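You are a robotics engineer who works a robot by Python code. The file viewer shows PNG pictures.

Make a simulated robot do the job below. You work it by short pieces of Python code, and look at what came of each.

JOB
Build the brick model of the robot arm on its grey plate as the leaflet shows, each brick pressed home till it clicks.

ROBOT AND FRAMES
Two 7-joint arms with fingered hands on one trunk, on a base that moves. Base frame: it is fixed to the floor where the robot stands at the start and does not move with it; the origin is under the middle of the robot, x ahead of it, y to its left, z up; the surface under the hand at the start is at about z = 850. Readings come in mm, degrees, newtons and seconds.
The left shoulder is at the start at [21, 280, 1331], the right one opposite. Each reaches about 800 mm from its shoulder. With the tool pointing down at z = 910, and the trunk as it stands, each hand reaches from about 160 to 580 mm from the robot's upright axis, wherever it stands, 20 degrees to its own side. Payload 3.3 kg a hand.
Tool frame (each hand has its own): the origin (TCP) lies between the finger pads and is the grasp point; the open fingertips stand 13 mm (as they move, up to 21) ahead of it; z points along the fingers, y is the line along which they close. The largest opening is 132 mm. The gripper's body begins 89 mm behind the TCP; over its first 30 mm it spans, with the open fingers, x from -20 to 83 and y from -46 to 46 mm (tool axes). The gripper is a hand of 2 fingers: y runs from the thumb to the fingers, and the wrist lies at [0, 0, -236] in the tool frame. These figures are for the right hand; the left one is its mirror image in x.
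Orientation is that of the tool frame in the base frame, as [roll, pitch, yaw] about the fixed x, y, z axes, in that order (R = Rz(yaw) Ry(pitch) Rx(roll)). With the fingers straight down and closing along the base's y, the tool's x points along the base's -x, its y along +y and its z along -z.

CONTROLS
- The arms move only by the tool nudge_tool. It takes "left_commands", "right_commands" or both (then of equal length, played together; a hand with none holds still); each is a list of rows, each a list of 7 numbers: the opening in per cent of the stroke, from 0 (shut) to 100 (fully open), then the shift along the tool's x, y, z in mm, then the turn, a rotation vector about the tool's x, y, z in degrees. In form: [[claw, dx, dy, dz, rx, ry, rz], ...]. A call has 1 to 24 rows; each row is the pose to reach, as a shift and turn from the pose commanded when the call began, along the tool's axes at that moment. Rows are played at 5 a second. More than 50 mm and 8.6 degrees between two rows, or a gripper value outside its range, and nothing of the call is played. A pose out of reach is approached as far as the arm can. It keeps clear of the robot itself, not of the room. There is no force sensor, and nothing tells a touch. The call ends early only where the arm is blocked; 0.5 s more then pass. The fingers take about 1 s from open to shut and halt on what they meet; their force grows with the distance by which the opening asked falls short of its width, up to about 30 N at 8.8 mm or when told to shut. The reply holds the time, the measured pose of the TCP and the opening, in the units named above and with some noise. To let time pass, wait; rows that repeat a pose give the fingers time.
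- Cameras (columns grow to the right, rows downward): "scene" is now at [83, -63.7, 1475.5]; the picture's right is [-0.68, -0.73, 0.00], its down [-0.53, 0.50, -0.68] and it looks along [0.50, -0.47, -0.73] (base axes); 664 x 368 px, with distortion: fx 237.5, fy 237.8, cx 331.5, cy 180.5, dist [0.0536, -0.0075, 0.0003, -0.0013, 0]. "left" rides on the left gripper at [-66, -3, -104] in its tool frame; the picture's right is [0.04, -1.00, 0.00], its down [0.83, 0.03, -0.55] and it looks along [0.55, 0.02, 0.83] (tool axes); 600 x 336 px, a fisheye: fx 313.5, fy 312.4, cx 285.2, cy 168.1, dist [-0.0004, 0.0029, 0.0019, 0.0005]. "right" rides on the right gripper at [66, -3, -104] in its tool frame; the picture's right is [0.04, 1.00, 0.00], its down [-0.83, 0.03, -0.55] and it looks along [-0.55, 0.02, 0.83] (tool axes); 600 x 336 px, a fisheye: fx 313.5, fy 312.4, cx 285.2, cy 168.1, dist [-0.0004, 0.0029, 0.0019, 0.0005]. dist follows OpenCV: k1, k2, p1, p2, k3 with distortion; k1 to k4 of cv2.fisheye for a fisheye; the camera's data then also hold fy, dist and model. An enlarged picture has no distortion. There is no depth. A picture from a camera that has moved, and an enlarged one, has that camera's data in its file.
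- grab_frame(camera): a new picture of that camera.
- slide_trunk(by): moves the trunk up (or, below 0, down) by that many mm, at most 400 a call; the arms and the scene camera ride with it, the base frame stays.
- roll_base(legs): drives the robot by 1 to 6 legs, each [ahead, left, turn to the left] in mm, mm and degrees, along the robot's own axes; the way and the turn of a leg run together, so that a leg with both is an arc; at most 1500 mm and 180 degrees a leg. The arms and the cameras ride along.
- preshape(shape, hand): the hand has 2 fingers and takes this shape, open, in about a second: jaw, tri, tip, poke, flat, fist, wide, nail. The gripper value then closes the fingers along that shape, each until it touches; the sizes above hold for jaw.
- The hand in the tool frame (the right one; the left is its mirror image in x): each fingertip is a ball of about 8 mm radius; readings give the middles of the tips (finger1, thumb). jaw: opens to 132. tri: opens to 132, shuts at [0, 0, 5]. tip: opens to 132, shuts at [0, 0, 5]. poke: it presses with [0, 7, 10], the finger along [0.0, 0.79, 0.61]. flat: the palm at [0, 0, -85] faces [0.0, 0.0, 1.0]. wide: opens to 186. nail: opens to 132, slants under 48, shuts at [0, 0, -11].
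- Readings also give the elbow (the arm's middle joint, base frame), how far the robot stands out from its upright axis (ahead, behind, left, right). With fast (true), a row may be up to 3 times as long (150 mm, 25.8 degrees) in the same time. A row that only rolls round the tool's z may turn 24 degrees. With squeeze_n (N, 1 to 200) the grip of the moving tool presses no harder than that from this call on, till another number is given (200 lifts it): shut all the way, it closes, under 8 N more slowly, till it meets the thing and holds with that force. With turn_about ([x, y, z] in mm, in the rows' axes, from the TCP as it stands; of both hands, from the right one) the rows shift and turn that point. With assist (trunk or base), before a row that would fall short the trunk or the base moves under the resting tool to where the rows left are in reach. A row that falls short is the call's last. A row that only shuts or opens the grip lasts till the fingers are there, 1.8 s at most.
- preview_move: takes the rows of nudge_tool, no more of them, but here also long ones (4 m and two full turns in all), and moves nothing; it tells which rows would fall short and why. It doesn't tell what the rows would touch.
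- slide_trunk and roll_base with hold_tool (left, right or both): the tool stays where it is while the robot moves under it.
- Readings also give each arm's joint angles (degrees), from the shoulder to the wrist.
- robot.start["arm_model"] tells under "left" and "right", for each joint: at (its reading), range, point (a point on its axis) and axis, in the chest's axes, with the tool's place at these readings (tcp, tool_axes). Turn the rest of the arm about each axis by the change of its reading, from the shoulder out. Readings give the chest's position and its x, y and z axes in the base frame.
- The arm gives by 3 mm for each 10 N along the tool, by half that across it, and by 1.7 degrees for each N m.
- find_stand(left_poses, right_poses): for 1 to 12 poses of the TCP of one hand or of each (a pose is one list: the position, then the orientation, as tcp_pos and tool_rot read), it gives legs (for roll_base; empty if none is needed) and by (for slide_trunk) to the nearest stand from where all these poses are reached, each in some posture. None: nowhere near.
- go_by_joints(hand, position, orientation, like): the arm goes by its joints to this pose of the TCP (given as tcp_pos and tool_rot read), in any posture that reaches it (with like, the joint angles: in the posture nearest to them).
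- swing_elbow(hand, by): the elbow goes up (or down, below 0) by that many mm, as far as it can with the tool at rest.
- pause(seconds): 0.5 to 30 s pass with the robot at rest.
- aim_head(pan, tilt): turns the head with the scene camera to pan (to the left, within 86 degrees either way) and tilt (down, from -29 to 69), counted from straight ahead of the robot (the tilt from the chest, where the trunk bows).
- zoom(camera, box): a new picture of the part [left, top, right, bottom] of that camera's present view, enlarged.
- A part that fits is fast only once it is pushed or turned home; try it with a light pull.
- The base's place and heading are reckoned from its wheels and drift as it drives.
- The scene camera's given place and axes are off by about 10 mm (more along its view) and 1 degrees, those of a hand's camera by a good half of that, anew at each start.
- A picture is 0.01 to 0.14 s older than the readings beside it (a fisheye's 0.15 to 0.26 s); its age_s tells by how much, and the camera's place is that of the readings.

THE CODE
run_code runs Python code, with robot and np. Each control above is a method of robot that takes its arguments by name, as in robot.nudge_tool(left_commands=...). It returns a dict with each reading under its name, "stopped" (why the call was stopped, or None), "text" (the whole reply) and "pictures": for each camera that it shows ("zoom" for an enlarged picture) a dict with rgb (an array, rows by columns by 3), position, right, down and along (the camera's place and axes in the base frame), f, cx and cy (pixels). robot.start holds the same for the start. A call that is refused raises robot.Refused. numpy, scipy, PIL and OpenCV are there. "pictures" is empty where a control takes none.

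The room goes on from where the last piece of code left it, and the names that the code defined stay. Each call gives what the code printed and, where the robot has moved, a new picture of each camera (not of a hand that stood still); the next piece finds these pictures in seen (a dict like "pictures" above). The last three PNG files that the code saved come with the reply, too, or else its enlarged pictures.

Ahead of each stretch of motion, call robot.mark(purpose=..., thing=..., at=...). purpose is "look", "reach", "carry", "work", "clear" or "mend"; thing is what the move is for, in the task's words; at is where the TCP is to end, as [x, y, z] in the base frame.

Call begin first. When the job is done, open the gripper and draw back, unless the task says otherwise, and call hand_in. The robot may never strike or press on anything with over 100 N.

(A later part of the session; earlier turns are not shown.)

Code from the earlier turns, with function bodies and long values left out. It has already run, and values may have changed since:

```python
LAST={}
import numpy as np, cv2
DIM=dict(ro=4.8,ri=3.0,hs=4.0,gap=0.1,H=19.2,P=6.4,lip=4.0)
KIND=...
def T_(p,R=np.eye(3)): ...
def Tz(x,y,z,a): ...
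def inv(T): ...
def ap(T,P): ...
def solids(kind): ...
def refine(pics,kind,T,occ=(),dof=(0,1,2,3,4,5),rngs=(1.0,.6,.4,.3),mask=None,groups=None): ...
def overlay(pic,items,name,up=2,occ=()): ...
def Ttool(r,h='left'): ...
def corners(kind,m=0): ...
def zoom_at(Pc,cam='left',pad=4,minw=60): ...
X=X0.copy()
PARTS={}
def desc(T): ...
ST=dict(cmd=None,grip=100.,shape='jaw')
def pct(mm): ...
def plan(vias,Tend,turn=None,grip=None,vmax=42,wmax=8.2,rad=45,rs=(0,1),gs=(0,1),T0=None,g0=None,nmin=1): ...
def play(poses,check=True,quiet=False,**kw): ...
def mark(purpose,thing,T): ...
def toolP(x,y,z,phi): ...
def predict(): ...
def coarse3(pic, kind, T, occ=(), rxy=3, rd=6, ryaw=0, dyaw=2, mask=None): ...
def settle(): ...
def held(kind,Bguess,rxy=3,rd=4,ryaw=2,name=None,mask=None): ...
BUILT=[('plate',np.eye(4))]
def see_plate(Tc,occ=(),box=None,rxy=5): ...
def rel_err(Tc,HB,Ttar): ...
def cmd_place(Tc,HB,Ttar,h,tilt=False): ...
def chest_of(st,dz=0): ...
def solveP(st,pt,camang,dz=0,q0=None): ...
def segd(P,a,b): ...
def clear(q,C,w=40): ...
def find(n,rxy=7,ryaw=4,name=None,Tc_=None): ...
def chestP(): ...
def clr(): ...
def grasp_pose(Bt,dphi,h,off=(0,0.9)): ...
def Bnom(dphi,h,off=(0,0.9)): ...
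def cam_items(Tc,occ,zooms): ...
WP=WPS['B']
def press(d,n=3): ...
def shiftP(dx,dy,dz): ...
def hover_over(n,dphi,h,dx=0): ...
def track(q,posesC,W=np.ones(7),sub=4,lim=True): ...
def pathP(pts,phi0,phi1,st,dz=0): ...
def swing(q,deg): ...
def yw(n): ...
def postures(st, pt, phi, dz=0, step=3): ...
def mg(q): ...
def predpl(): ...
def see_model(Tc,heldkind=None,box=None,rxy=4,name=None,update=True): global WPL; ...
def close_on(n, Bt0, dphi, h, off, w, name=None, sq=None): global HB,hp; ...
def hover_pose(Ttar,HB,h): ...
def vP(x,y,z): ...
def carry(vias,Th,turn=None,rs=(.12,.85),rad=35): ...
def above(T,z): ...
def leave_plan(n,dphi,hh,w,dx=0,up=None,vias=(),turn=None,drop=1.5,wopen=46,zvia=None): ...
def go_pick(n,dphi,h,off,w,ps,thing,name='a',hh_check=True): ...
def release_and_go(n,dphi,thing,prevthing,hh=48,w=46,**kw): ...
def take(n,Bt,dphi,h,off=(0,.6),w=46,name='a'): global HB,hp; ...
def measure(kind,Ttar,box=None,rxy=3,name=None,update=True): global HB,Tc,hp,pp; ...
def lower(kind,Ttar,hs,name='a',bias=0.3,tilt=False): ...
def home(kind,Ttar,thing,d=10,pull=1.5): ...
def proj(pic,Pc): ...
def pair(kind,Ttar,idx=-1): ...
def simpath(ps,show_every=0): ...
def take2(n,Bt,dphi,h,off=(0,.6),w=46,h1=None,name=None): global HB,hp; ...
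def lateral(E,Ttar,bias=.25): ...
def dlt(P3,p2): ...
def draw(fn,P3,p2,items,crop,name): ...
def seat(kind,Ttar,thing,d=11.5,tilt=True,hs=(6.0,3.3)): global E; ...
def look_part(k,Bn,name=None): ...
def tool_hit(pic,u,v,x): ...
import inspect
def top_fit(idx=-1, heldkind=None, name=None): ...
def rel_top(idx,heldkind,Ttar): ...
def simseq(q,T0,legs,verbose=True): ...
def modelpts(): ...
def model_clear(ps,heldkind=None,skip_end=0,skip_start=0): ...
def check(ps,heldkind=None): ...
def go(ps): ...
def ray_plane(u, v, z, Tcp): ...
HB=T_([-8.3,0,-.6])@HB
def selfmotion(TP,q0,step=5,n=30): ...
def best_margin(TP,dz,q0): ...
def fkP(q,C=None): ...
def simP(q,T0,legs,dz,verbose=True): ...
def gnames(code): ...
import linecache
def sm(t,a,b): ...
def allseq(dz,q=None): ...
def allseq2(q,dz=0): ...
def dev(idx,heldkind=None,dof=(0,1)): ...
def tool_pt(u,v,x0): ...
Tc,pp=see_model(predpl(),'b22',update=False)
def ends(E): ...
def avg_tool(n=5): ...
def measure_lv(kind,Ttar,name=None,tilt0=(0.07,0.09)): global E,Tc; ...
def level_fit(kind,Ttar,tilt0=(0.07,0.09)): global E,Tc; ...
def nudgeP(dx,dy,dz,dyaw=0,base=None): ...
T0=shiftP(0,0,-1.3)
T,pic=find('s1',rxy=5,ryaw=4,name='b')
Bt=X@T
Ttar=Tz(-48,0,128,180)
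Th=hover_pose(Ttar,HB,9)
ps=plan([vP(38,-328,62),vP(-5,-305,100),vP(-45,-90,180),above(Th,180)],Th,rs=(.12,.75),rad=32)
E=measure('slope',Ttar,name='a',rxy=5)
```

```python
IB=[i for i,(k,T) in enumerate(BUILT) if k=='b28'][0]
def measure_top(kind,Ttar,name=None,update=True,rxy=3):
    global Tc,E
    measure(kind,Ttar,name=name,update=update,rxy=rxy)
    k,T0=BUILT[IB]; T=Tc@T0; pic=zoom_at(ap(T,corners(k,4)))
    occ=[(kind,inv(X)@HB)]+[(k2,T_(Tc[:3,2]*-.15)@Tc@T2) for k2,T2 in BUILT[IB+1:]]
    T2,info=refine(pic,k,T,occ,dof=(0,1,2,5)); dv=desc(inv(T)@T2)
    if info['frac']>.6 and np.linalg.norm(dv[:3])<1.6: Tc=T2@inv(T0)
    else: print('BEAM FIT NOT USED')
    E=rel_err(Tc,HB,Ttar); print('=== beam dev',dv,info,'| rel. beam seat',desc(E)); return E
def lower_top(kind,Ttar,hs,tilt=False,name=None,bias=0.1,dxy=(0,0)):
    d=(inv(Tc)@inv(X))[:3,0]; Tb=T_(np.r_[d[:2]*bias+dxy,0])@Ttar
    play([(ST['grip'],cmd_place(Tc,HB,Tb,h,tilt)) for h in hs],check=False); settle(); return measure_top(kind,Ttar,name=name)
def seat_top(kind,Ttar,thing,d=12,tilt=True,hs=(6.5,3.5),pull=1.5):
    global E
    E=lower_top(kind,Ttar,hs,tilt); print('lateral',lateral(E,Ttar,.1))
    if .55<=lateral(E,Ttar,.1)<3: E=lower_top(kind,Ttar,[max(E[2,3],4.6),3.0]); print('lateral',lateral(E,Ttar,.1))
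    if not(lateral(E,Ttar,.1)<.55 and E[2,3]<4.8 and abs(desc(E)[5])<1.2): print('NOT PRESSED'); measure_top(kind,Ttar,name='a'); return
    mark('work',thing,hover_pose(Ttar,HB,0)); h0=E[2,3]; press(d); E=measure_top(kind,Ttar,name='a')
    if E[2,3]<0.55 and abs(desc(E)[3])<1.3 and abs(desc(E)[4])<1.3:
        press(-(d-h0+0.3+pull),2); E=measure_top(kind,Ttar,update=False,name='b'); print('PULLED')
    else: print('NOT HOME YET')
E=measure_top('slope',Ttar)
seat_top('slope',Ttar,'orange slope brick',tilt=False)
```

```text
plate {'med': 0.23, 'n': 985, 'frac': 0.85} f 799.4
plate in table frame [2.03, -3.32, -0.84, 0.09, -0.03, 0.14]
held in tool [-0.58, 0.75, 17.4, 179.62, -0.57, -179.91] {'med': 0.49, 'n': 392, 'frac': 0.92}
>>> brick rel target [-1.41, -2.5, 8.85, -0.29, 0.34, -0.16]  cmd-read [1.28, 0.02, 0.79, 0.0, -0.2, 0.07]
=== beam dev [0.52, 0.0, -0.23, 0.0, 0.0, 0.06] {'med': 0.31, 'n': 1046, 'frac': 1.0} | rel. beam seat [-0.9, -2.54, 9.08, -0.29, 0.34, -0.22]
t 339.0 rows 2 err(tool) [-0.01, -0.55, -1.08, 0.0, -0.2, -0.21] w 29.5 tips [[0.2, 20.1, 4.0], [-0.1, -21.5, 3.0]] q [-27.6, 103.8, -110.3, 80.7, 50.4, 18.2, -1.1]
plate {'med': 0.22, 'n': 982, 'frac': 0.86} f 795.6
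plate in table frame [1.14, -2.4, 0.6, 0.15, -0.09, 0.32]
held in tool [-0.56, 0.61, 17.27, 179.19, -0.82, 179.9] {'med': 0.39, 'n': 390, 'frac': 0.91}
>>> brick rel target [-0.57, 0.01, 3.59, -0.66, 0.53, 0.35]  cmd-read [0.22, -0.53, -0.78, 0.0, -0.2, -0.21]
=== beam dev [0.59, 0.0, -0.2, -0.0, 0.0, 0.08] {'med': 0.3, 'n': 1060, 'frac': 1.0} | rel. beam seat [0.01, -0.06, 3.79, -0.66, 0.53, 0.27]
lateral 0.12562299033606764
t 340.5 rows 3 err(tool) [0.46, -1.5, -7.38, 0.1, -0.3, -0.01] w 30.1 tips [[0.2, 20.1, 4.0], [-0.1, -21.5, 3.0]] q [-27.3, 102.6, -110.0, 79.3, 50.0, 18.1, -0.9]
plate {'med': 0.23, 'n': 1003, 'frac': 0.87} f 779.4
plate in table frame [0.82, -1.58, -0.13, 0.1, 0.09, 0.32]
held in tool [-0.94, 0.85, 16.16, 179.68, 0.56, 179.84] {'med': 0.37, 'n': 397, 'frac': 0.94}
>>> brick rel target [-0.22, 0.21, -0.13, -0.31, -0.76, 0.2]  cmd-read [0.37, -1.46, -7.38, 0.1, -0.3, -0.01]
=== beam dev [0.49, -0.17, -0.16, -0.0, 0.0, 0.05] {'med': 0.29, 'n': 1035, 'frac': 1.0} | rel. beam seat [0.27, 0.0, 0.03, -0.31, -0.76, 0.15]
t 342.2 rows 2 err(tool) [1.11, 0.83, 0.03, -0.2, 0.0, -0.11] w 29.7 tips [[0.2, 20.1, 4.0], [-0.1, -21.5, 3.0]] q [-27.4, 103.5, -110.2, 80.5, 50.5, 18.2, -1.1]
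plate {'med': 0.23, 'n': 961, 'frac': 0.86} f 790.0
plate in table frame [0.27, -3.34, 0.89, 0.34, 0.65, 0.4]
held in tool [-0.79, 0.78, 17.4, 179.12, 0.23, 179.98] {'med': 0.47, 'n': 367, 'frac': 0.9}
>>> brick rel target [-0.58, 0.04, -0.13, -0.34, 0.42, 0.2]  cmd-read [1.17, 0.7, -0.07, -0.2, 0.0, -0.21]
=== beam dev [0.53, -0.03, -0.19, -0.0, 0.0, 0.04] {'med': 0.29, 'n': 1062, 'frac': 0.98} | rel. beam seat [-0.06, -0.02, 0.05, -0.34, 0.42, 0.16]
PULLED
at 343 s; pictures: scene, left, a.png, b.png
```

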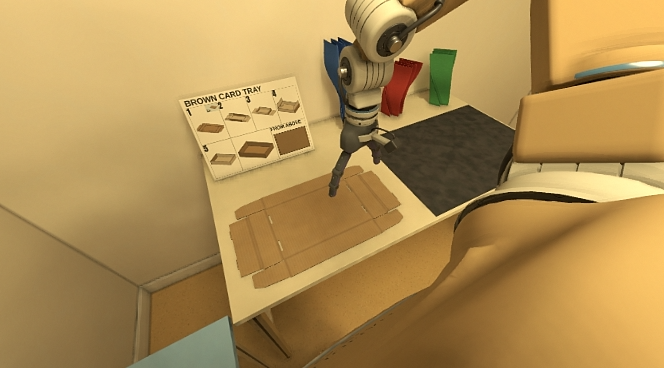

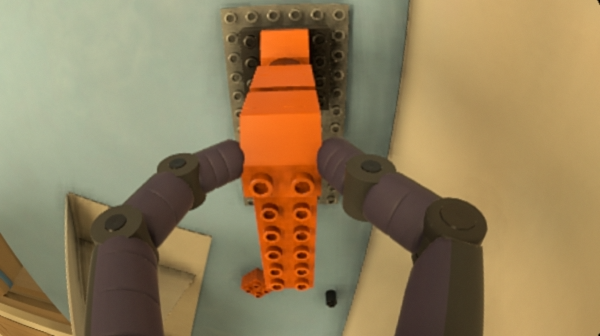

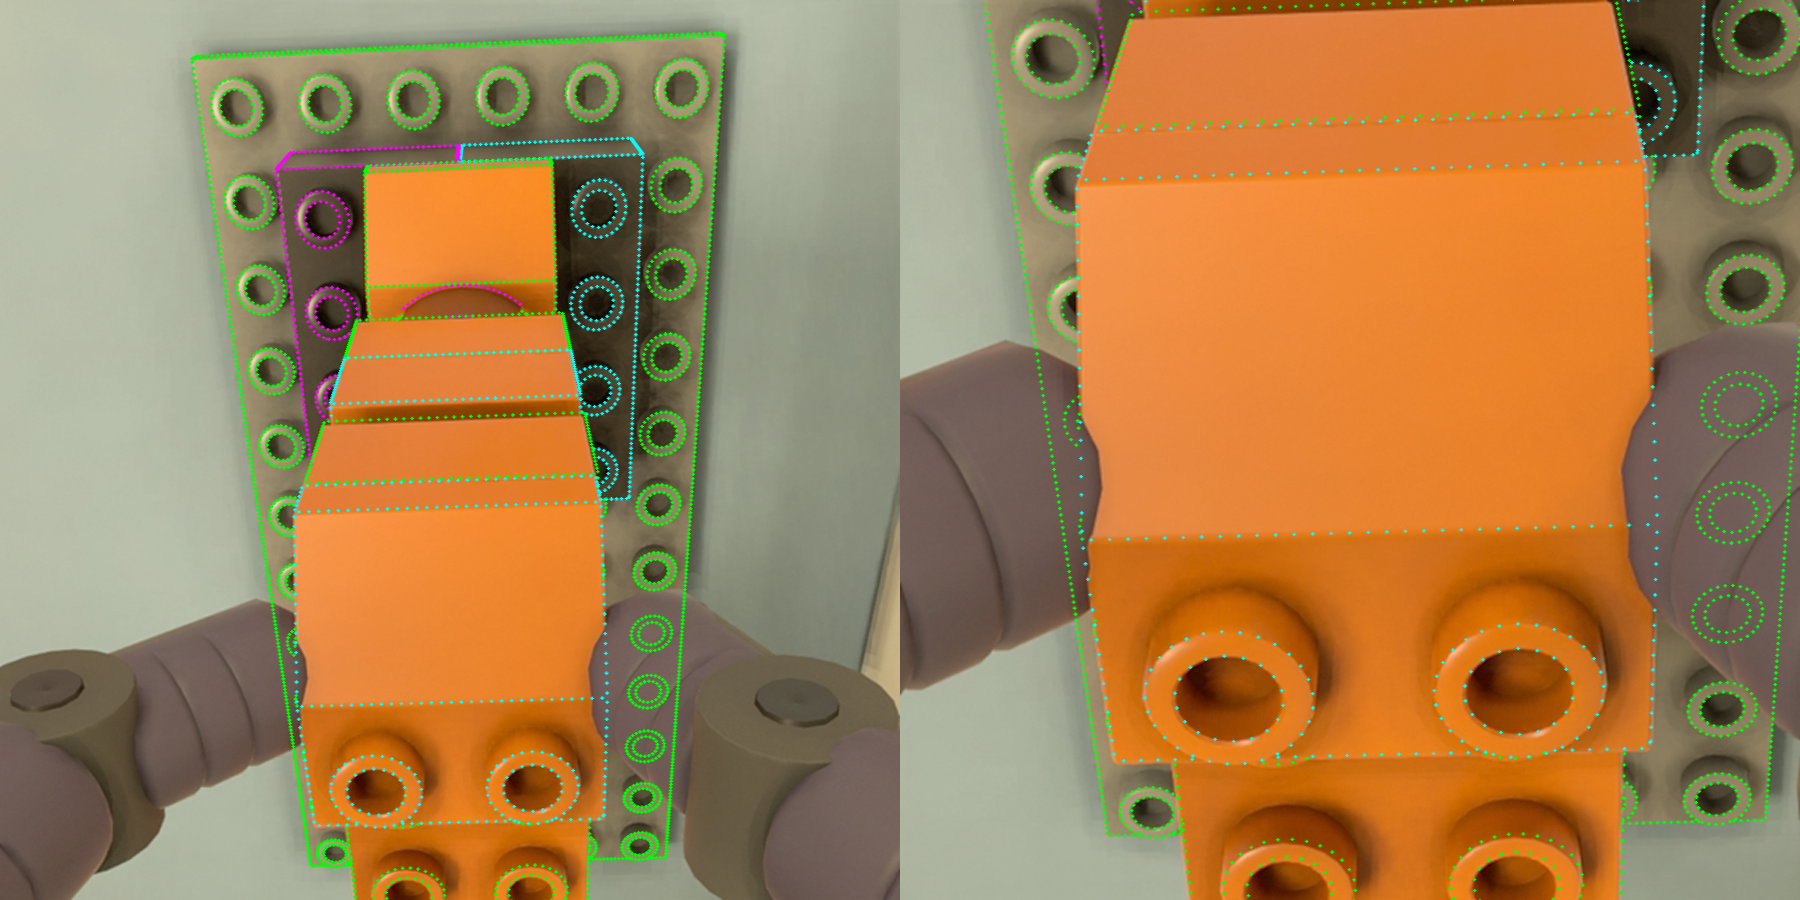

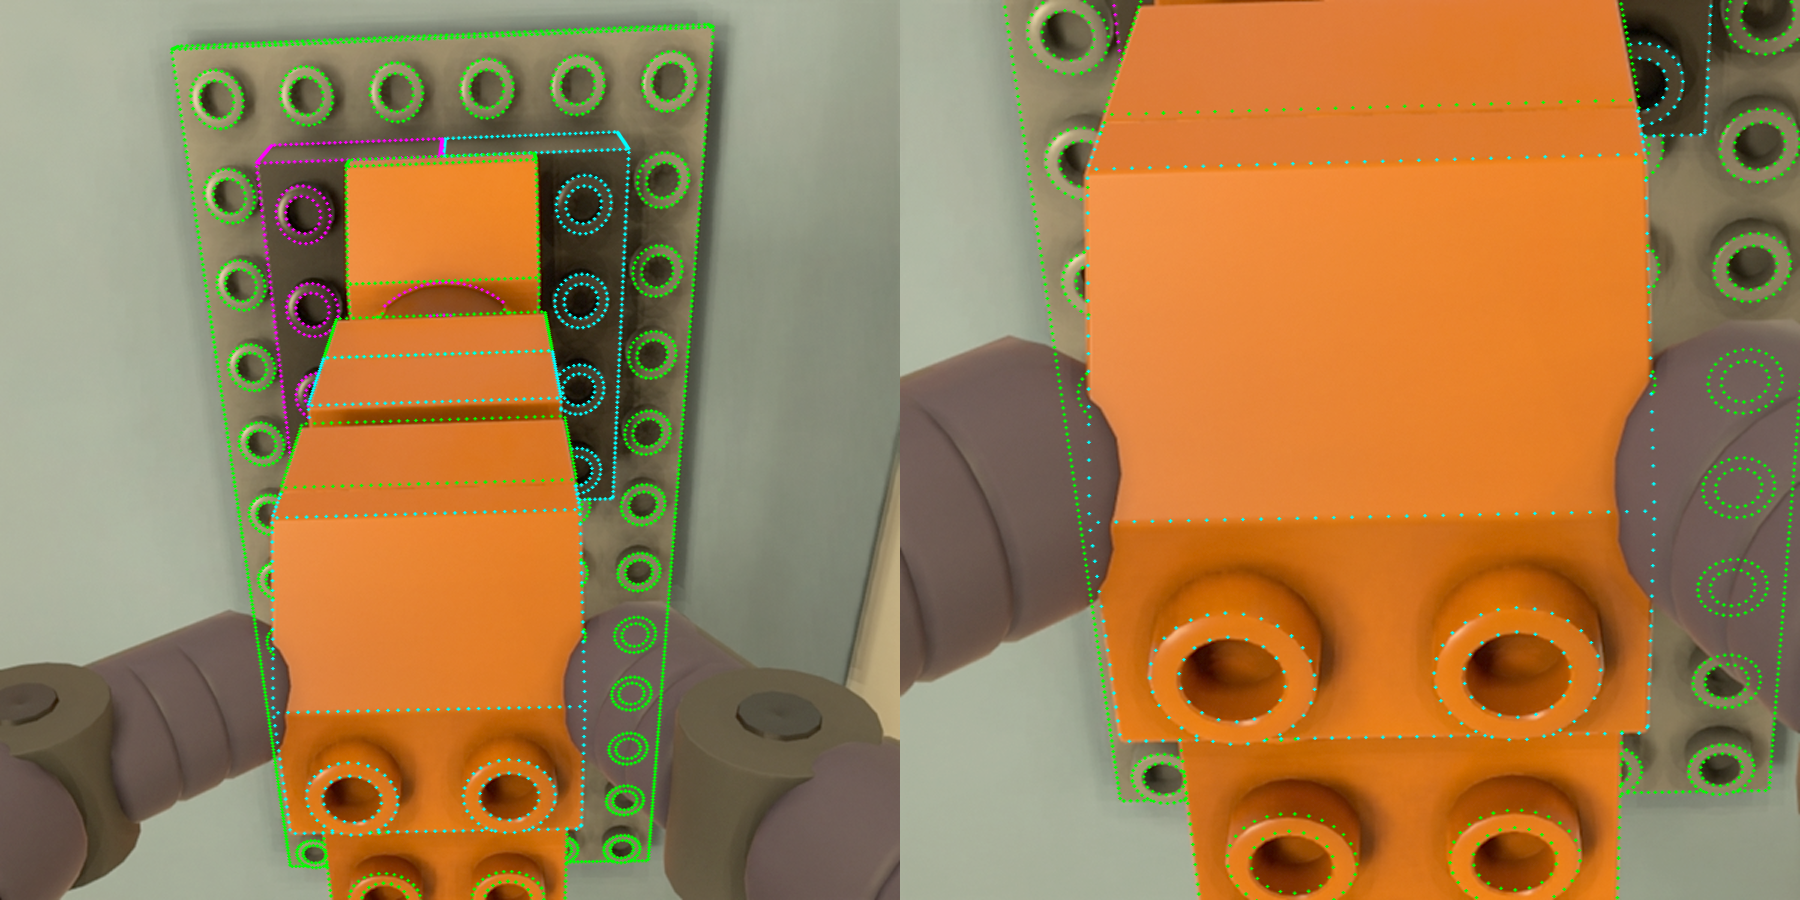

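```python
BUILT.append(('slope',Ttar.copy()))
T0=shiftP(0,0,-1.3); opts={}
for dphi in (0,90):
    Th=hover_over('oA',dphi,48)
    ps=[(0,T0),(pct(46),T0)]+plan([above(T0,178),vP(110,-12,168),above(Th,75)],Th,T0=T0,g0=pct(46),grip=pct(46),rs=(.3,.92),rad=35); opts[dphi]=ps
    check(ps+plan([],hover_over('oA',dphi,17),T0=Th,g0=pct(46),vmax=16))
```

```text
rows 16 end q [-66, 97, 2, 95, -26, -1, -52] maxerr 9.9 | leaflet wrist 68 |  wall f2 39 | every row is in reach
model clearance: f1b -7, f2b 4, f2b 4, f2b 14, f2b 27, f2b 24, f1b 34, f1b 53, f1b 78, cam 82, cam 91, cam 98, cam 96, cam 95, cam 94, cam 94
rows 16 end q [-65, 96, 3, 95, -27, -2, 37] maxerr 10.1 | leaflet cam 67 |  wall f2 39 | every row is in reach
model clearance: f1b -7, f2b 4, f2b 4, f2b 14, f2b 27, f2b 24, f2b 27, f2b 46, f2 64, f2 82, f2 105, f2 112, f2 112, f2 112, f2 112, f2 112
at 343 s; pictures: scene
```

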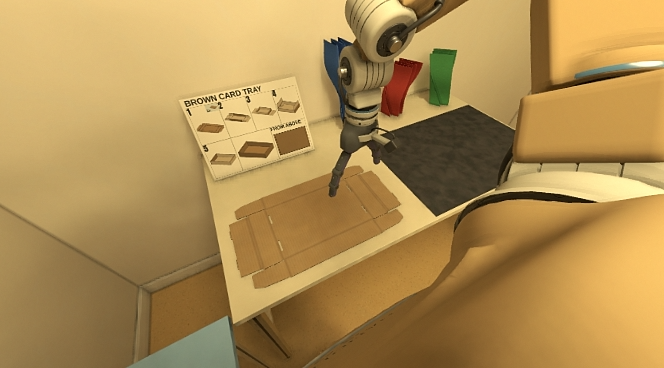

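```python
q0=np.array(LAST['left_joint angles']); Tu=T_([0,0,32])@T0
qu=track(q0,[inv(WP@chestP())@Tu],sub=4)[-1][0]; print(qu.round(),fkP(qu)[1][3].round())
SM=selfmotion(inv(WP)@Tu,qu,n=24)
for j1 in (-10,5,20,35):
    qs=min(SM,key=lambda t:abs(t[0][0]-j1))[0]
    print('start',qs.round().astype(int).tolist(),'elbow',fkP(qs)[1][3].round())
    A=hover_over('oA',90,17); K=toolP(-16,0,145,0)
    simP(qs,Tu,[('oA',[vP(110,-12,168),above(A,75)],A,None),('pl',[above(A,70),vP(110,-12,178),above(K,178)],K,None)],0)
```

```text
[ -28.  108. -112.   84.   53.   19.   -2.] [116. -86. 583.]
start [-10, 112, -118, 87, 40, 24, -9] elbow [ 98. -96. 606.]
oA     q [-33, 79, -7, 91, -49, -10, 23] margin 23 maxerr 0.0 | leaflet cam 65 | wall f2 40
pl     q [-66, 40, 79, 77, -84, -19, -79] margin 0 maxerr 56.7 | leaflet cam 64 | wall f2 32
start [6, 116, -121, 89, 24, 27, -17] elbow [  74. -111.  625.]
oA     q [-9, 86, -41, 92, -40, -6, 29] margin 24 maxerr 0.0 | leaflet cam 65 | wall f2 40
pl     q [2, 113, -112, 90, 20, 23, -16] margin 22 maxerr 0.0 | leaflet cam 64 | wall f2 37
start [20, 121, -120, 90, 7, 29, -27] elbow [  45. -128.  635.]
oA     q [10, 87, -63, 92, -38, -5, 30] margin 24 maxerr 0.0 | leaflet cam 65 | wall f2 40
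pl     q [19, 116, -116, 91, 5, 24, -24] margin 23 maxerr 0.0 | leaflet cam 64 | wall f2 37
start [34, 125, -118, 90, -11, 28, -36] elbow [  14. -147.  633.]
oA     q [28, 87, -82, 93, -36, -5, 31] margin 22 maxerr 0.0 | leaflet cam 65 | wall f2 40
pl     q [35, 120, -117, 90, -12, 23, -34] margin 22 maxerr 0.0 | leaflet cam 64 | wall f2 37
at 343 s; pictures: none, as the robot has not moved
```

```python
mark('clear','orange slope brick',Tu); play([(0,T0),(pct(46),T0),(pct(46),T_([0,0,15])@T0),(pct(46),Tu)],check=False)
mark('reach','last orange 2x2 brick',hover_over('oA',90,18))
r=robot.swing_elbow(hand='left',by=48); LAST.update({k:v for k,v in r.items() if k!='pictures'}); print(LAST['left_joint angles'],desc(inv(ST['cmd'])@Ttool(LAST)))
Th=hover_over('oA',90,48)
ps=plan([vP(110,-12,168),above(Th,75)],Th,rs=(.3,.92),rad=35); check(ps+plan([],hover_over('oA',90,17),T0=Th,g0=pct(46),vmax=16))
```

```text
t 344.7 rows 4 err(tool) [-0.06, 1.65, -1.67, -0.1, 0.0, -0.21] w 45.5 tips [[-0.5, 31.0, 6.1], [-0.5, -31.1, 5.2]] q [-27.7, 107.2, -114.3, 83.0, 55.0, 19.4, -0.8]
[6.6, 115.8, -122.4, 87.7, 25.8, 27.8, -16.9] [0.72, 2.73, -1.17, -0.2, 0.1, -0.21]
rows 13 end q [-11, 86, -40, 91, -40, -5, 29] maxerr 0.0 | leaflet wrist 67 |  wall f2 40 | every row is in reach
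model clearance: f2b 13, f2b 28, f2b 25, f2b 24, f2b 42, f2 64, f2 80, f2 104, f2 112, f2 112, f2 112, f2 112, f2 112
at 346 s; pictures: scene, left
```

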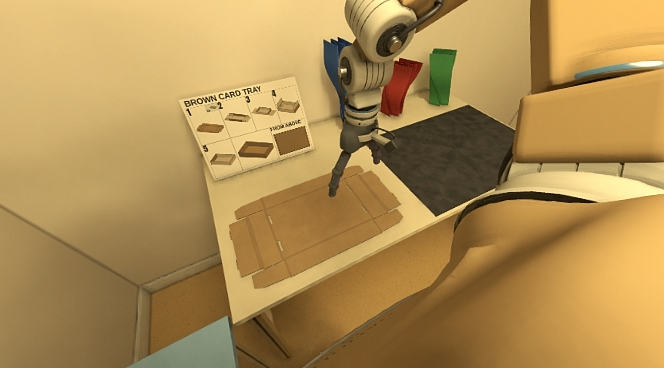

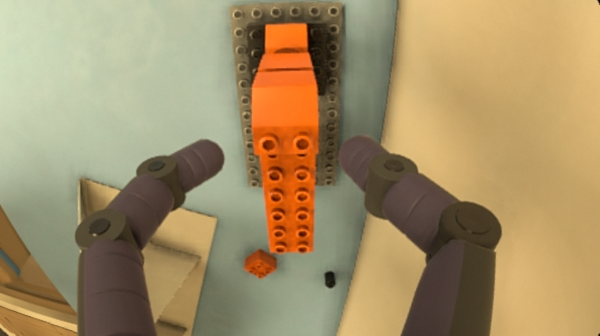

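```python
play(ps); settle(); clr()
T,pic=find('oA',rxy=5,ryaw=4,name='b'); Bt=X@T; print('in tool',desc(Bt))
assert np.linalg.norm(Bt[:2,3])<7
take('oA',Bt,90,18.5,name=None); assert 22<LAST['left_grip_width']<32
PARTS.pop('oA'); Ttar=Tz(-16,0,128,-90); Th=T_(WP[:3,:3]@np.array([5,0,0]))@hover_pose(Ttar,HB,9); print(desc(inv(WP)@Th))
ps=plan([above(ST['cmd'],70),vP(115,-12,178),above(Th,178)],Th,rs=(.12,.75),rad=30); check(ps,'b22')
```

```text
t 348.3 rows 10 err(tool) [0.89, 3.19, -1.18, -0.2, -0.3, -0.18] w 45.7 tips [[-0.5, 31.0, 6.1], [-0.5, -31.1, 5.2]] q [-11.1, 94.3, -43.0, 98.9, -35.8, -2.7, 34.7]
leaflet wrist 66, wall fore 94 elbow [117. -80. 516.]
oA [229.52, -45.69, -0.12, 0.0, 0.0, -46.11] moved [ 0.5  1.1 -0.1] {'med': 0.41, 'n': 514, 'frac': 0.94}
in tool [1.03, -2.57, 49.29, -179.6, -0.1, 90.07]
t 351.2 rows 5 err(tool) [1.17, 2.89, 0.33, -0.1, -0.4, -0.16] w 27.7 tips [[-0.2, 21.6, 5.0], [0.2, -20.4, 4.2]] q [-10.3, 86.9, -41.7, 91.6, -38.1, -4.2, 29.0]
held in tool [-0.81, 1.15, 16.14, -179.55, -0.73, 90.16] {'med': 0.56, 'n': 515, 'frac': 0.95}
width 27.7
[-9.37, -0.51, 153.14, 180.0, 0.0, 0.48]
rows 11 end q [1, 114, -110, 91, 19, 23, -16] maxerr 0.0 | leaflet wrist 70 |  wall f2 37 | every row is in reach
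model clearance: f2 112, cam 109, f2 96, f2 76, held 64, held 42, held 29, held 28, held 27, held 5, held 3
at 352 s; pictures: scene, left, b.png
```

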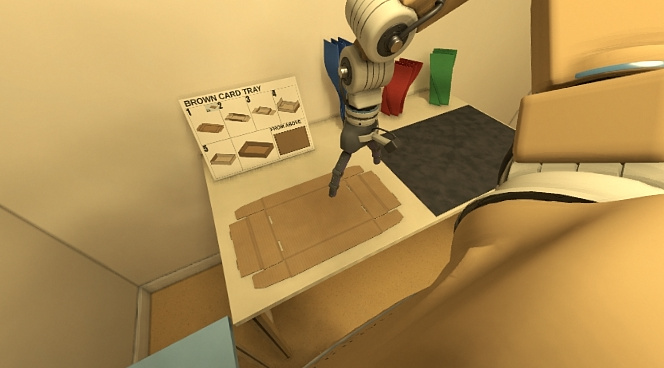

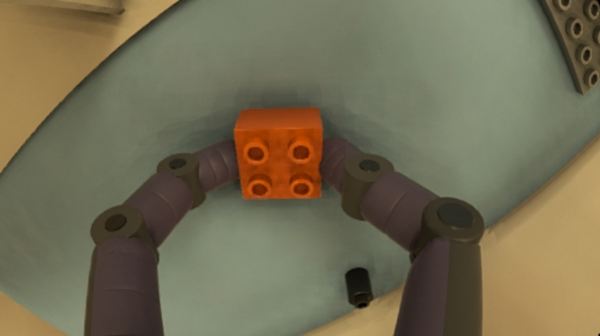

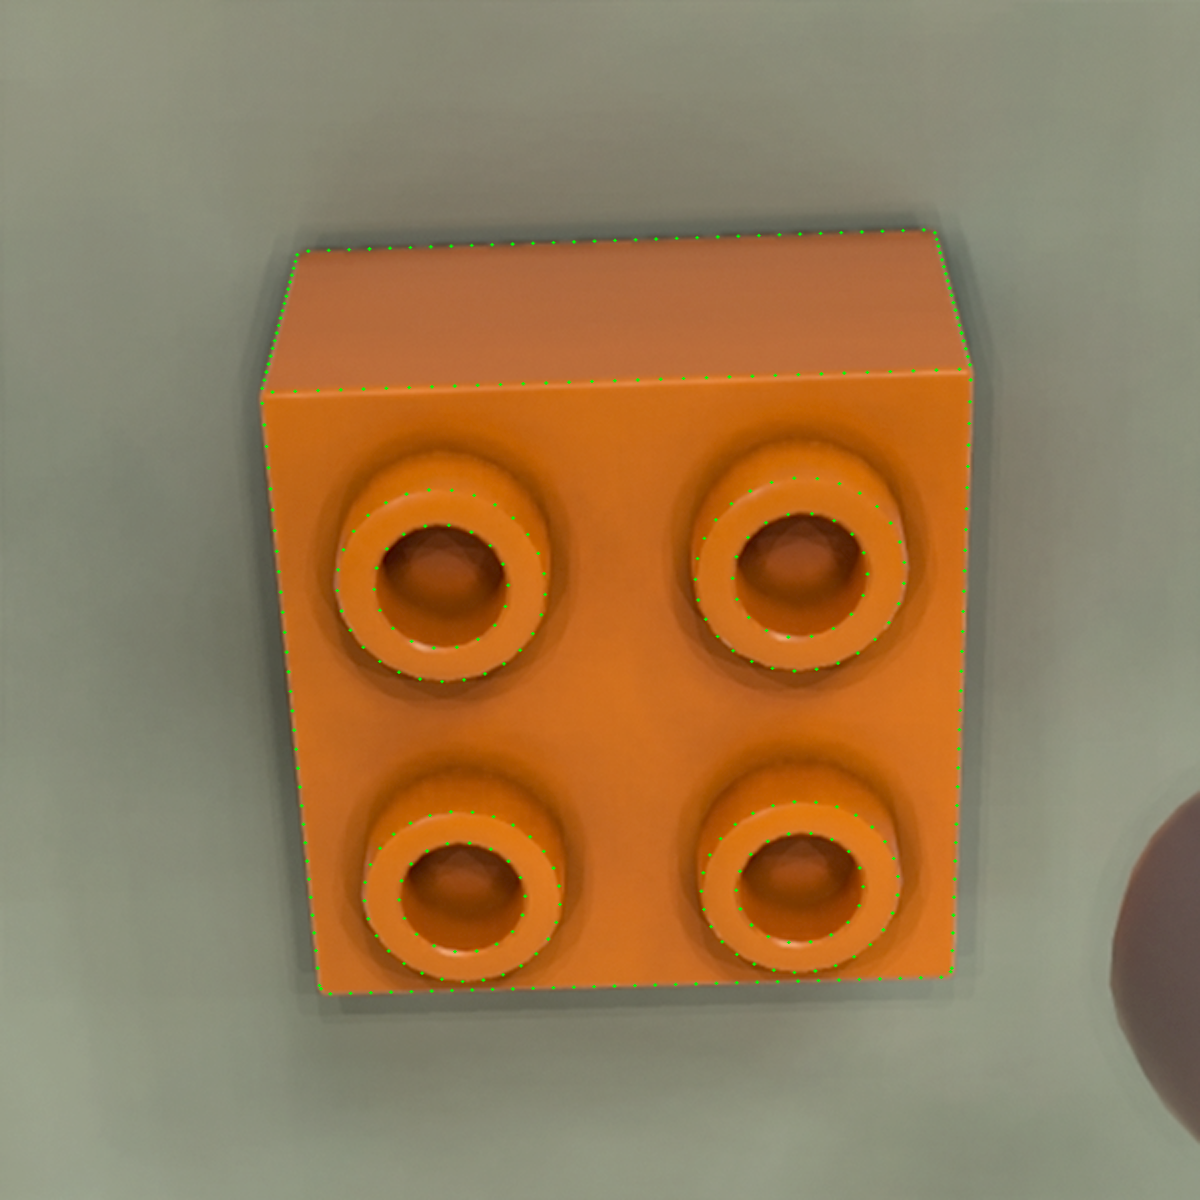

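```python
T1,_=find('one',rxy=5,ryaw=2)
Th=T_(WP[:3,:3]@np.array([6,1,1]))@hover_pose(Ttar,HB,9)
ps=plan([above(ST['cmd'],70),vP(115,-12,178),above(Th,178)],Th,rs=(.12,.75),rad=30)
mark('carry','last orange 2x2 brick',hover_pose(Ttar,HB,3)); go(ps)
E=measure_top('b22',Ttar,name='a',rxy=5)
```

```text
one [270.72, 53.64, -1.92, 0.0, 0.0, 1.53] moved [ 2.4  1.2 -1.9] {'med': 0.36, 'n': 204, 'frac': 0.96}
t 354.4 rows 11 err(tool) [2.27, 0.78, -0.14, -0.1, 0.1, -0.09] w 27.7 tips [[0.7, 21.0, 4.2], [0.2, -20.4, 4.2]] q [1.8, 114.5, -110.7, 90.9, 18.9, 23.8, -15.8]
leaflet hand 152, wall f2 35 elbow [  92. -106.  617.]
plate {'med': 0.23, 'n': 538, 'frac': 0.79} f 928.8
plate in table frame [1.76, -3.27, -0.27, 0.38, 0.35, 0.32]
held in tool [-0.68, 0.98, 16.29, -179.41, -1.04, 90.1] {'med': 0.51, 'n': 529, 'frac': 0.98}
>>> brick rel target [-2.9, 6.55, 10.48, 0.94, 0.56, 0.15]  cmd-read [2.18, 0.82, -0.44, -0.1, 0.0, -0.09]
=== beam dev [-0.33, 0.4, 0.2, 0.0, 0.0, 0.07] {'med': 0.29, 'n': 572, 'frac': 0.92} | rel. beam seat [-2.51, 6.88, 10.28, 0.94, 0.56, 0.08]
at 355 s; pictures: scene, left, a.png
```

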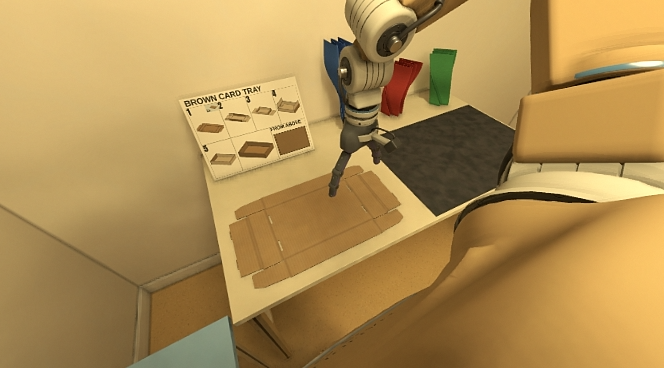

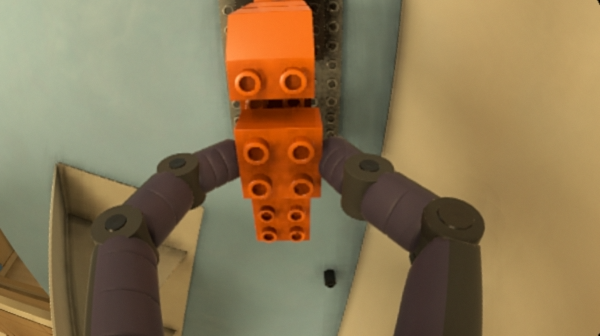

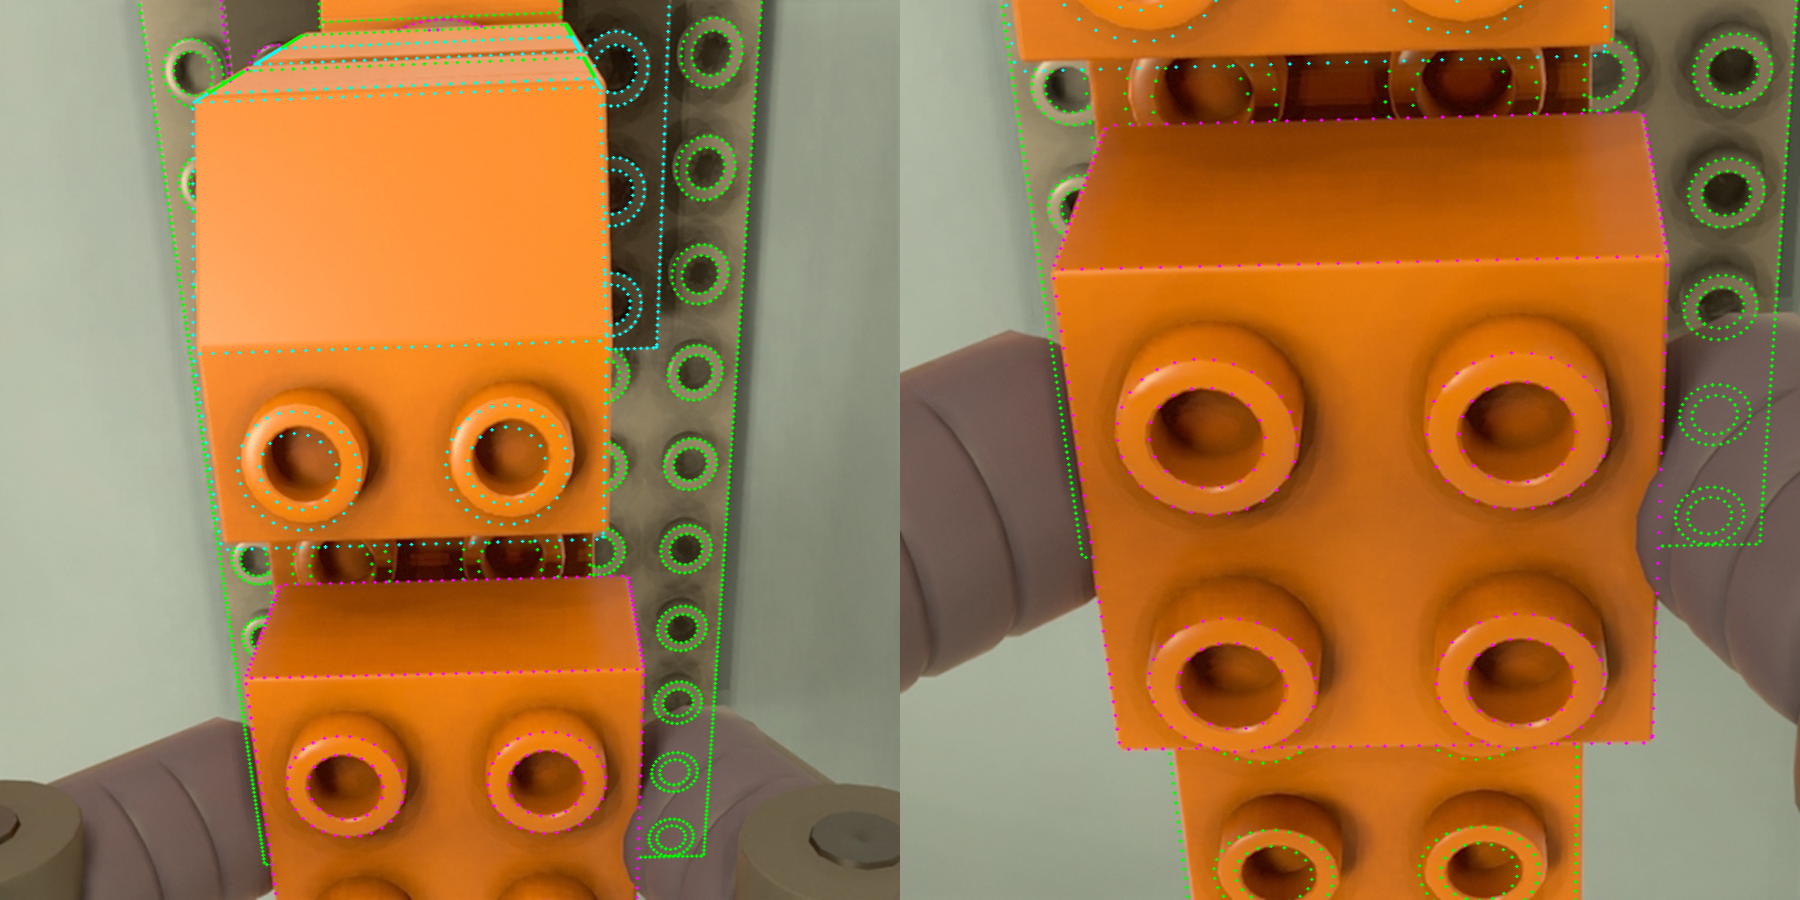

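```python
E=lower_top('b22',Ttar,[8.5,6.5],tilt=True,dxy=np.array([1.3,0]))
seat_top('b22',Ttar,'last orange 2x2 brick',tilt=False,hs=(5.5,3.3))
```

```text
t 355.9 rows 2 err(tool) [0.83, -0.03, -1.46, -0.04, -0.06, -0.07] w 27.7 tips [[0.7, 21.0, 4.2], [0.2, -20.4, 4.2]] q [1.3, 113.8, -110.7, 90.4, 18.3, 23.6, -16.1]
plate {'med': 0.2, 'n': 511, 'frac': 0.82} f 881.2
plate in table frame [1.21, -2.77, 0.67, 0.39, 0.32, 0.46]
held in tool [-0.73, 1.0, 16.26, -179.46, -0.99, 90.1] {'med': 0.51, 'n': 471, 'frac': 0.98}
>>> brick rel target [-0.8, 0.44, 6.89, -0.14, 0.09, -0.1]  cmd-read [0.96, 0.02, -1.56, 0.06, -0.06, -0.07]
=== beam dev [-0.21, 0.4, -0.05, 0.0, 0.0, 0.11] {'med': 0.28, 'n': 666, 'frac': 0.96} | rel. beam seat [-0.43, 0.65, 6.94, -0.14, 0.09, -0.21]
t 357.3 rows 2 err(tool) [0.56, -0.22, 0.61, -0.04, 0.04, 0.14] w 27.8 tips [[0.7, 21.0, 4.2], [0.2, -20.4, 4.2]] q [1.6, 113.1, -111.3, 90.1, 18.6, 23.3, -16.0]
plate {'med': 0.24, 'n': 529, 'frac': 0.81} f 863.6
plate in table frame [1.02, -2.98, -1.48, 0.1, 0.09, 0.37]
held in tool [-0.66, 1.02, 16.17, -179.14, -0.83, 89.98] {'med': 0.5, 'n': 445, 'frac': 0.98}
>>> brick rel target [0.19, 0.17, 3.29, 0.05, 0.23, 0.11]  cmd-read [0.45, 0.04, 0.71, 0.06, 0.04, 0.14]
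=== beam dev [0.1, -0.14, -0.13, -0.0, 0.0, 0.1] {'med': 0.25, 'n': 657, 'frac': 1.0} | rel. beam seat [0.02, 0.07, 3.42, 0.05, 0.23, 0.01]
lateral 0.040533880889656315
t 358.7 rows 3 err(tool) [1.79, 0.81, -7.71, 0.16, -0.16, 0.04] w 28.6 tips [[0.7, 21.0, 4.2], [-0.9, -19.7, 2.6]] q [1.9, 111.9, -111.5, 89.0, 18.5, 22.9, -15.7]
plate {'med': 0.28, 'n': 510, 'frac': 0.77} f 859.2
plate in table frame [2.31, -4.01, -0.89, 1.13, 0.61, 0.55]
held in tool [-0.78, 1.33, 14.79, -179.15, -0.35, 90.05] {'med': 0.52, 'n': 450, 'frac': 0.95}
>>> brick rel target [-2.23, -0.95, 0.32, 0.36, -1.18, -0.03]  cmd-read [1.79, 0.81, -7.71, 0.16, -0.16, 0.04]
=== beam dev [0.03, 0.46, 0.15, -0.0, -0.0, -0.63] {'med': 0.63, 'n': 467, 'frac': 0.62} | rel. beam seat [-1.59, -1.0, 0.17, 0.36, -1.18, 0.6]
t 360.1 rows 2 err(tool) [-0.11, 0.49, 1.2, -0.04, 0.14, 0.15] w 28.4 tips [[0.7, 21.0, 4.2], [-0.3, -20.5, 4.3]] q [1.6, 112.6, -111.2, 89.8, 18.4, 23.0, -16.0]
plate {'med': 0.25, 'n': 472, 'frac': 0.78} f 863.6
plate in table frame [1.12, -4.41, 0.63, 0.91, 0.99, 0.35]
held in tool [-0.86, 1.15, 16.06, -179.75, -0.69, 90.1] {'med': 0.5, 'n': 442, 'frac': 0.95}
>>> brick rel target [-1.65, -0.65, 0.04, 0.35, -0.82, 0.02]  cmd-read [1.93, 1.27, 0.08, -0.04, 0.04, 0.14]
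=== beam dev [0.11, 0.14, -0.03, -0.0, 0.0, -0.53] {'med': 0.64, 'n': 435, 'frac': 0.62} | rel. beam seat [-1.35, -0.78, 0.07, 0.35, -0.82, 0.55]
PULLED
at 361 s; pictures: scene, left, a.png, b.png
```

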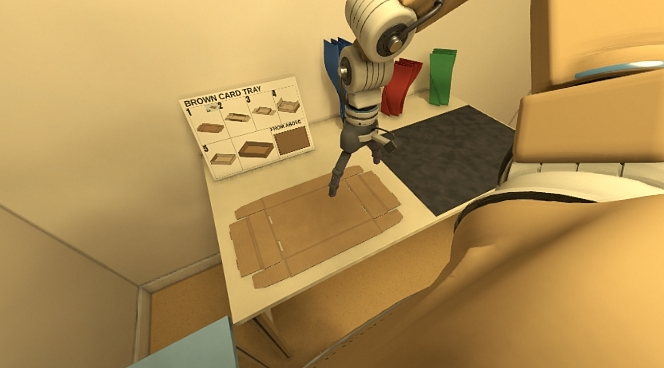

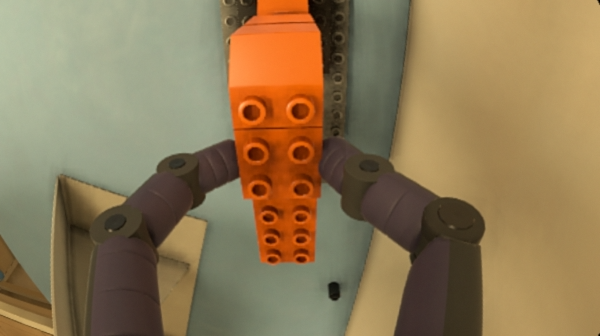

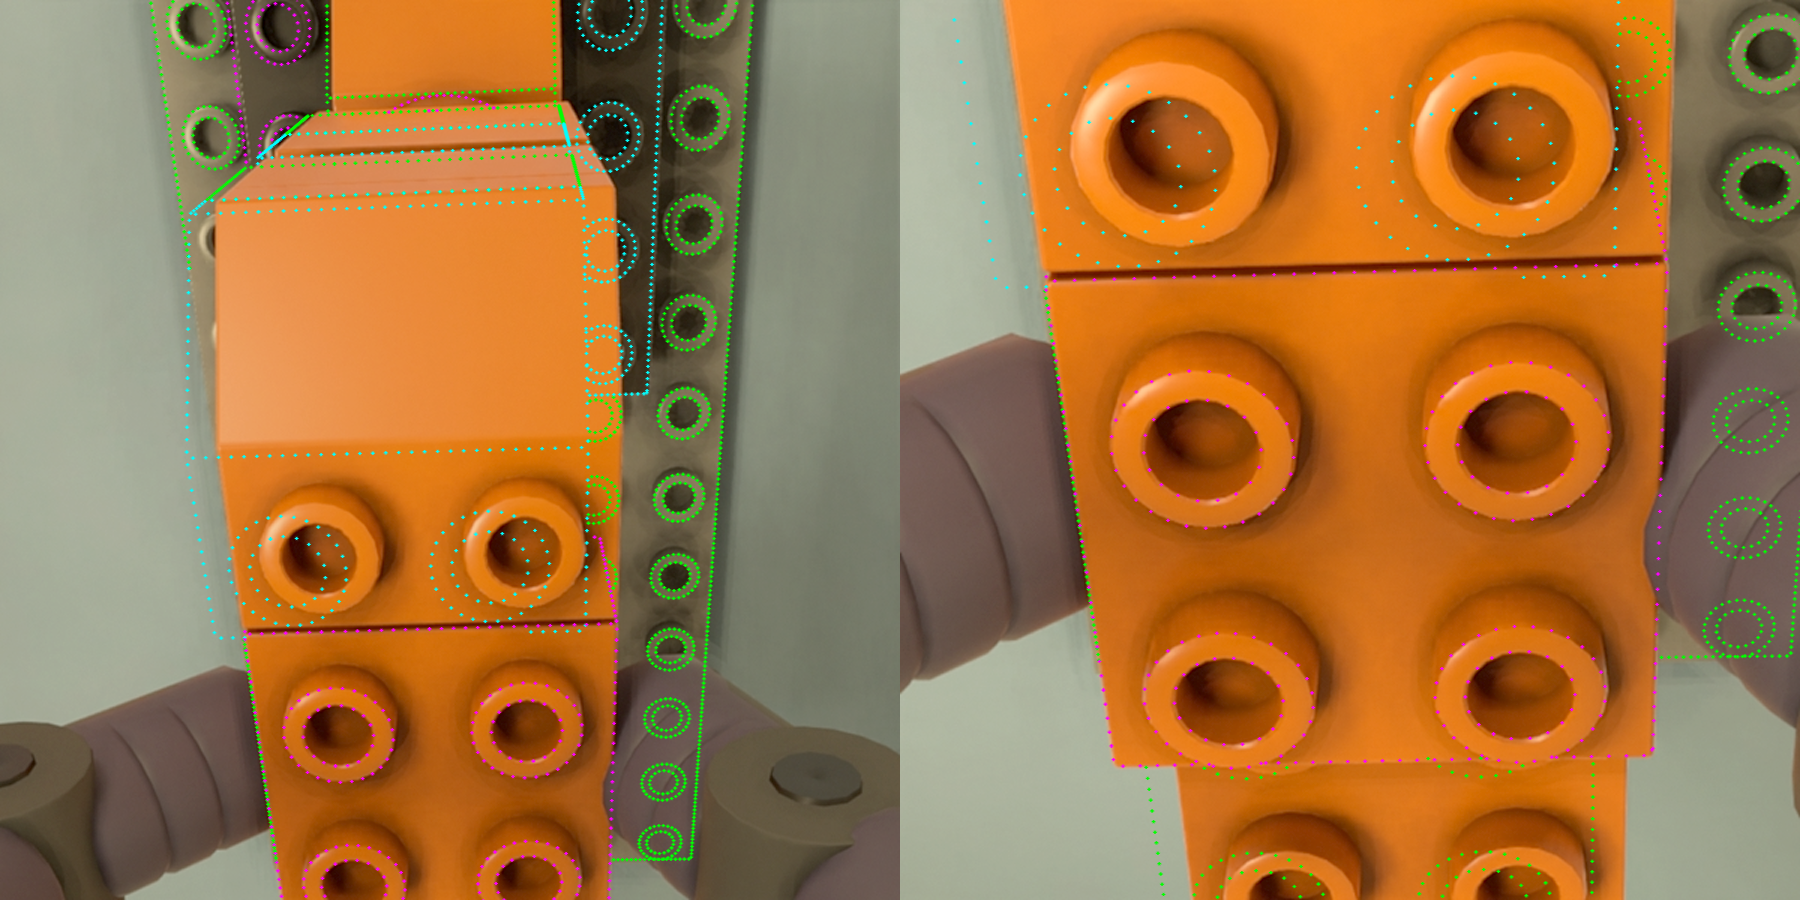

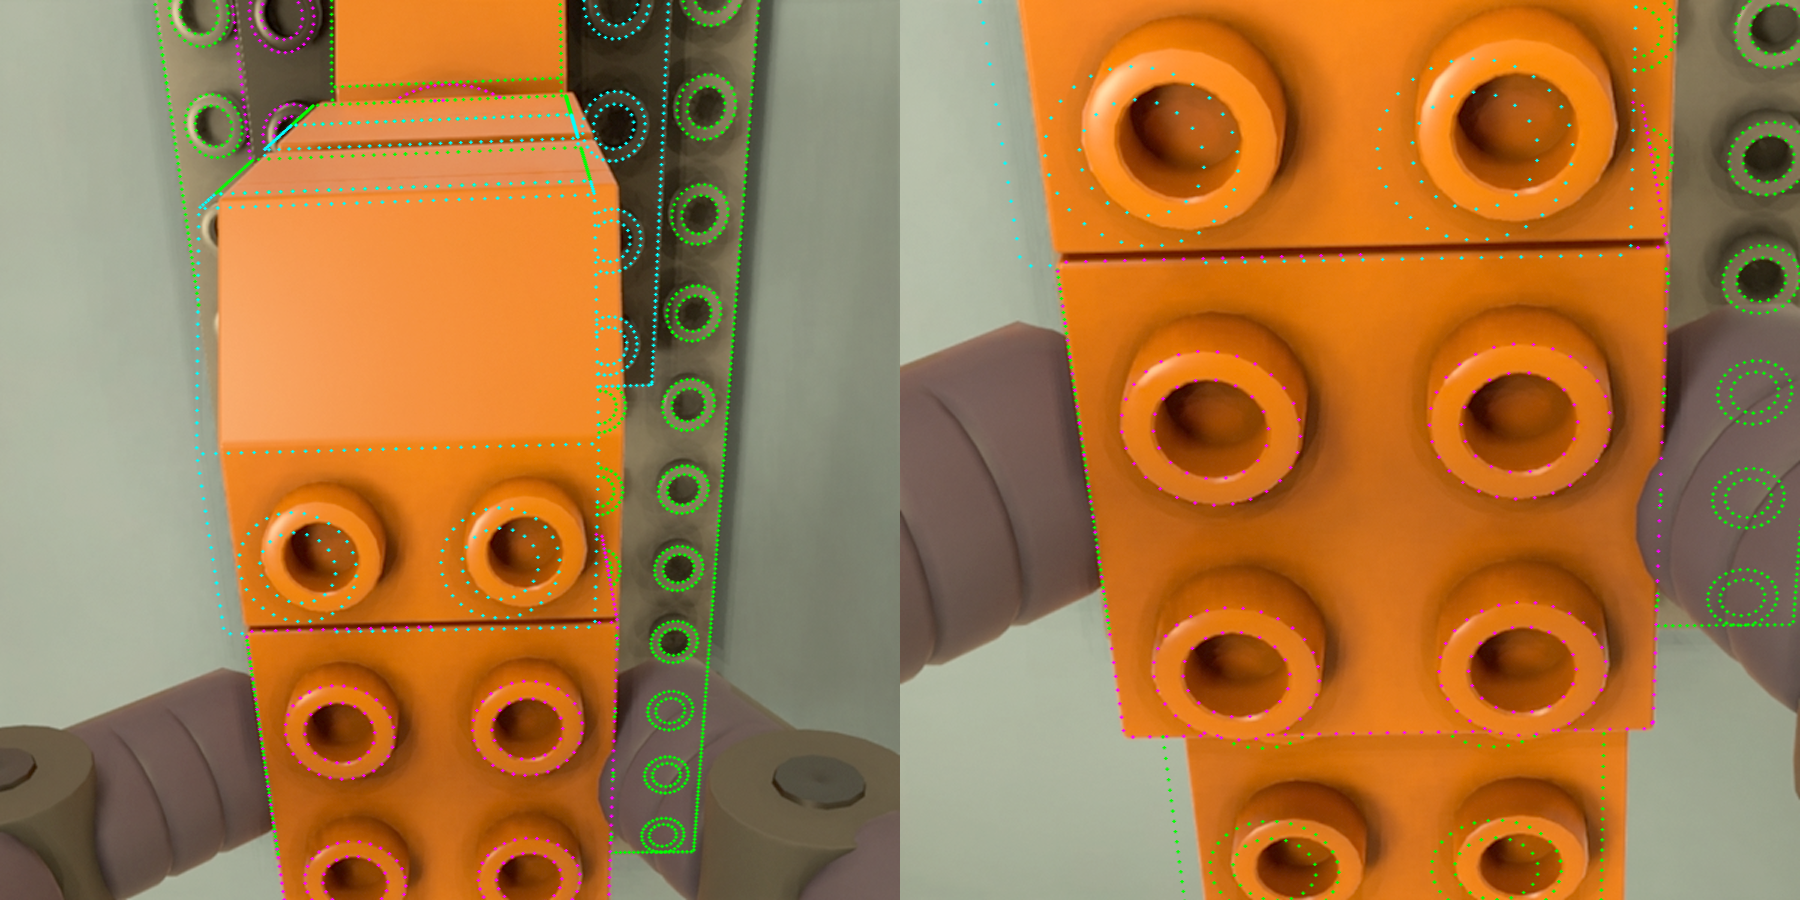

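```python
def check_rel(kind,Ttar,idxs,name=None):
    Tm=inv(X)@HB@inv(Ttar); items=[(kind,inv(X)@HB)]
    for i in idxs:
        k,T0=BUILT[i]; T=Tm@T0; pic=zoom_at(ap(T,corners(k,4)))
        occ=[(kind,inv(X)@HB)]+[(k2,T_(Tm[:3,2]*-.15)@Tm@T2) for j,(k2,T2) in enumerate(BUILT) if j>=IB and j!=i%len(BUILT)]
        T=coarse3(pic,k,T,occ,rxy=1.5,rd=3); T2,info=refine(pic,k,T,occ); Er=rel_err(T2@inv(T0),HB,Ttar); print(k,'-> held rel. seat',desc(Er),info)
        if name: overlay(pic,[(k,T2)]+occ,name+str(i%len(BUILT)))
check_rel('b22',Ttar,[IB,-1],name='r')
```

```text
b28 -> held rel. seat [0.02, 0.02, -0.16, 0.01, -0.14, -0.02] {'med': 0.28, 'n': 715, 'frac': 0.98}
slope -> held rel. seat [-0.06, -0.01, -0.29, -0.23, 0.03, 0.14] {'med': 0.41, 'n': 433, 'frac': 1.0}
at 361 s; pictures: r15.png, r16.png
```

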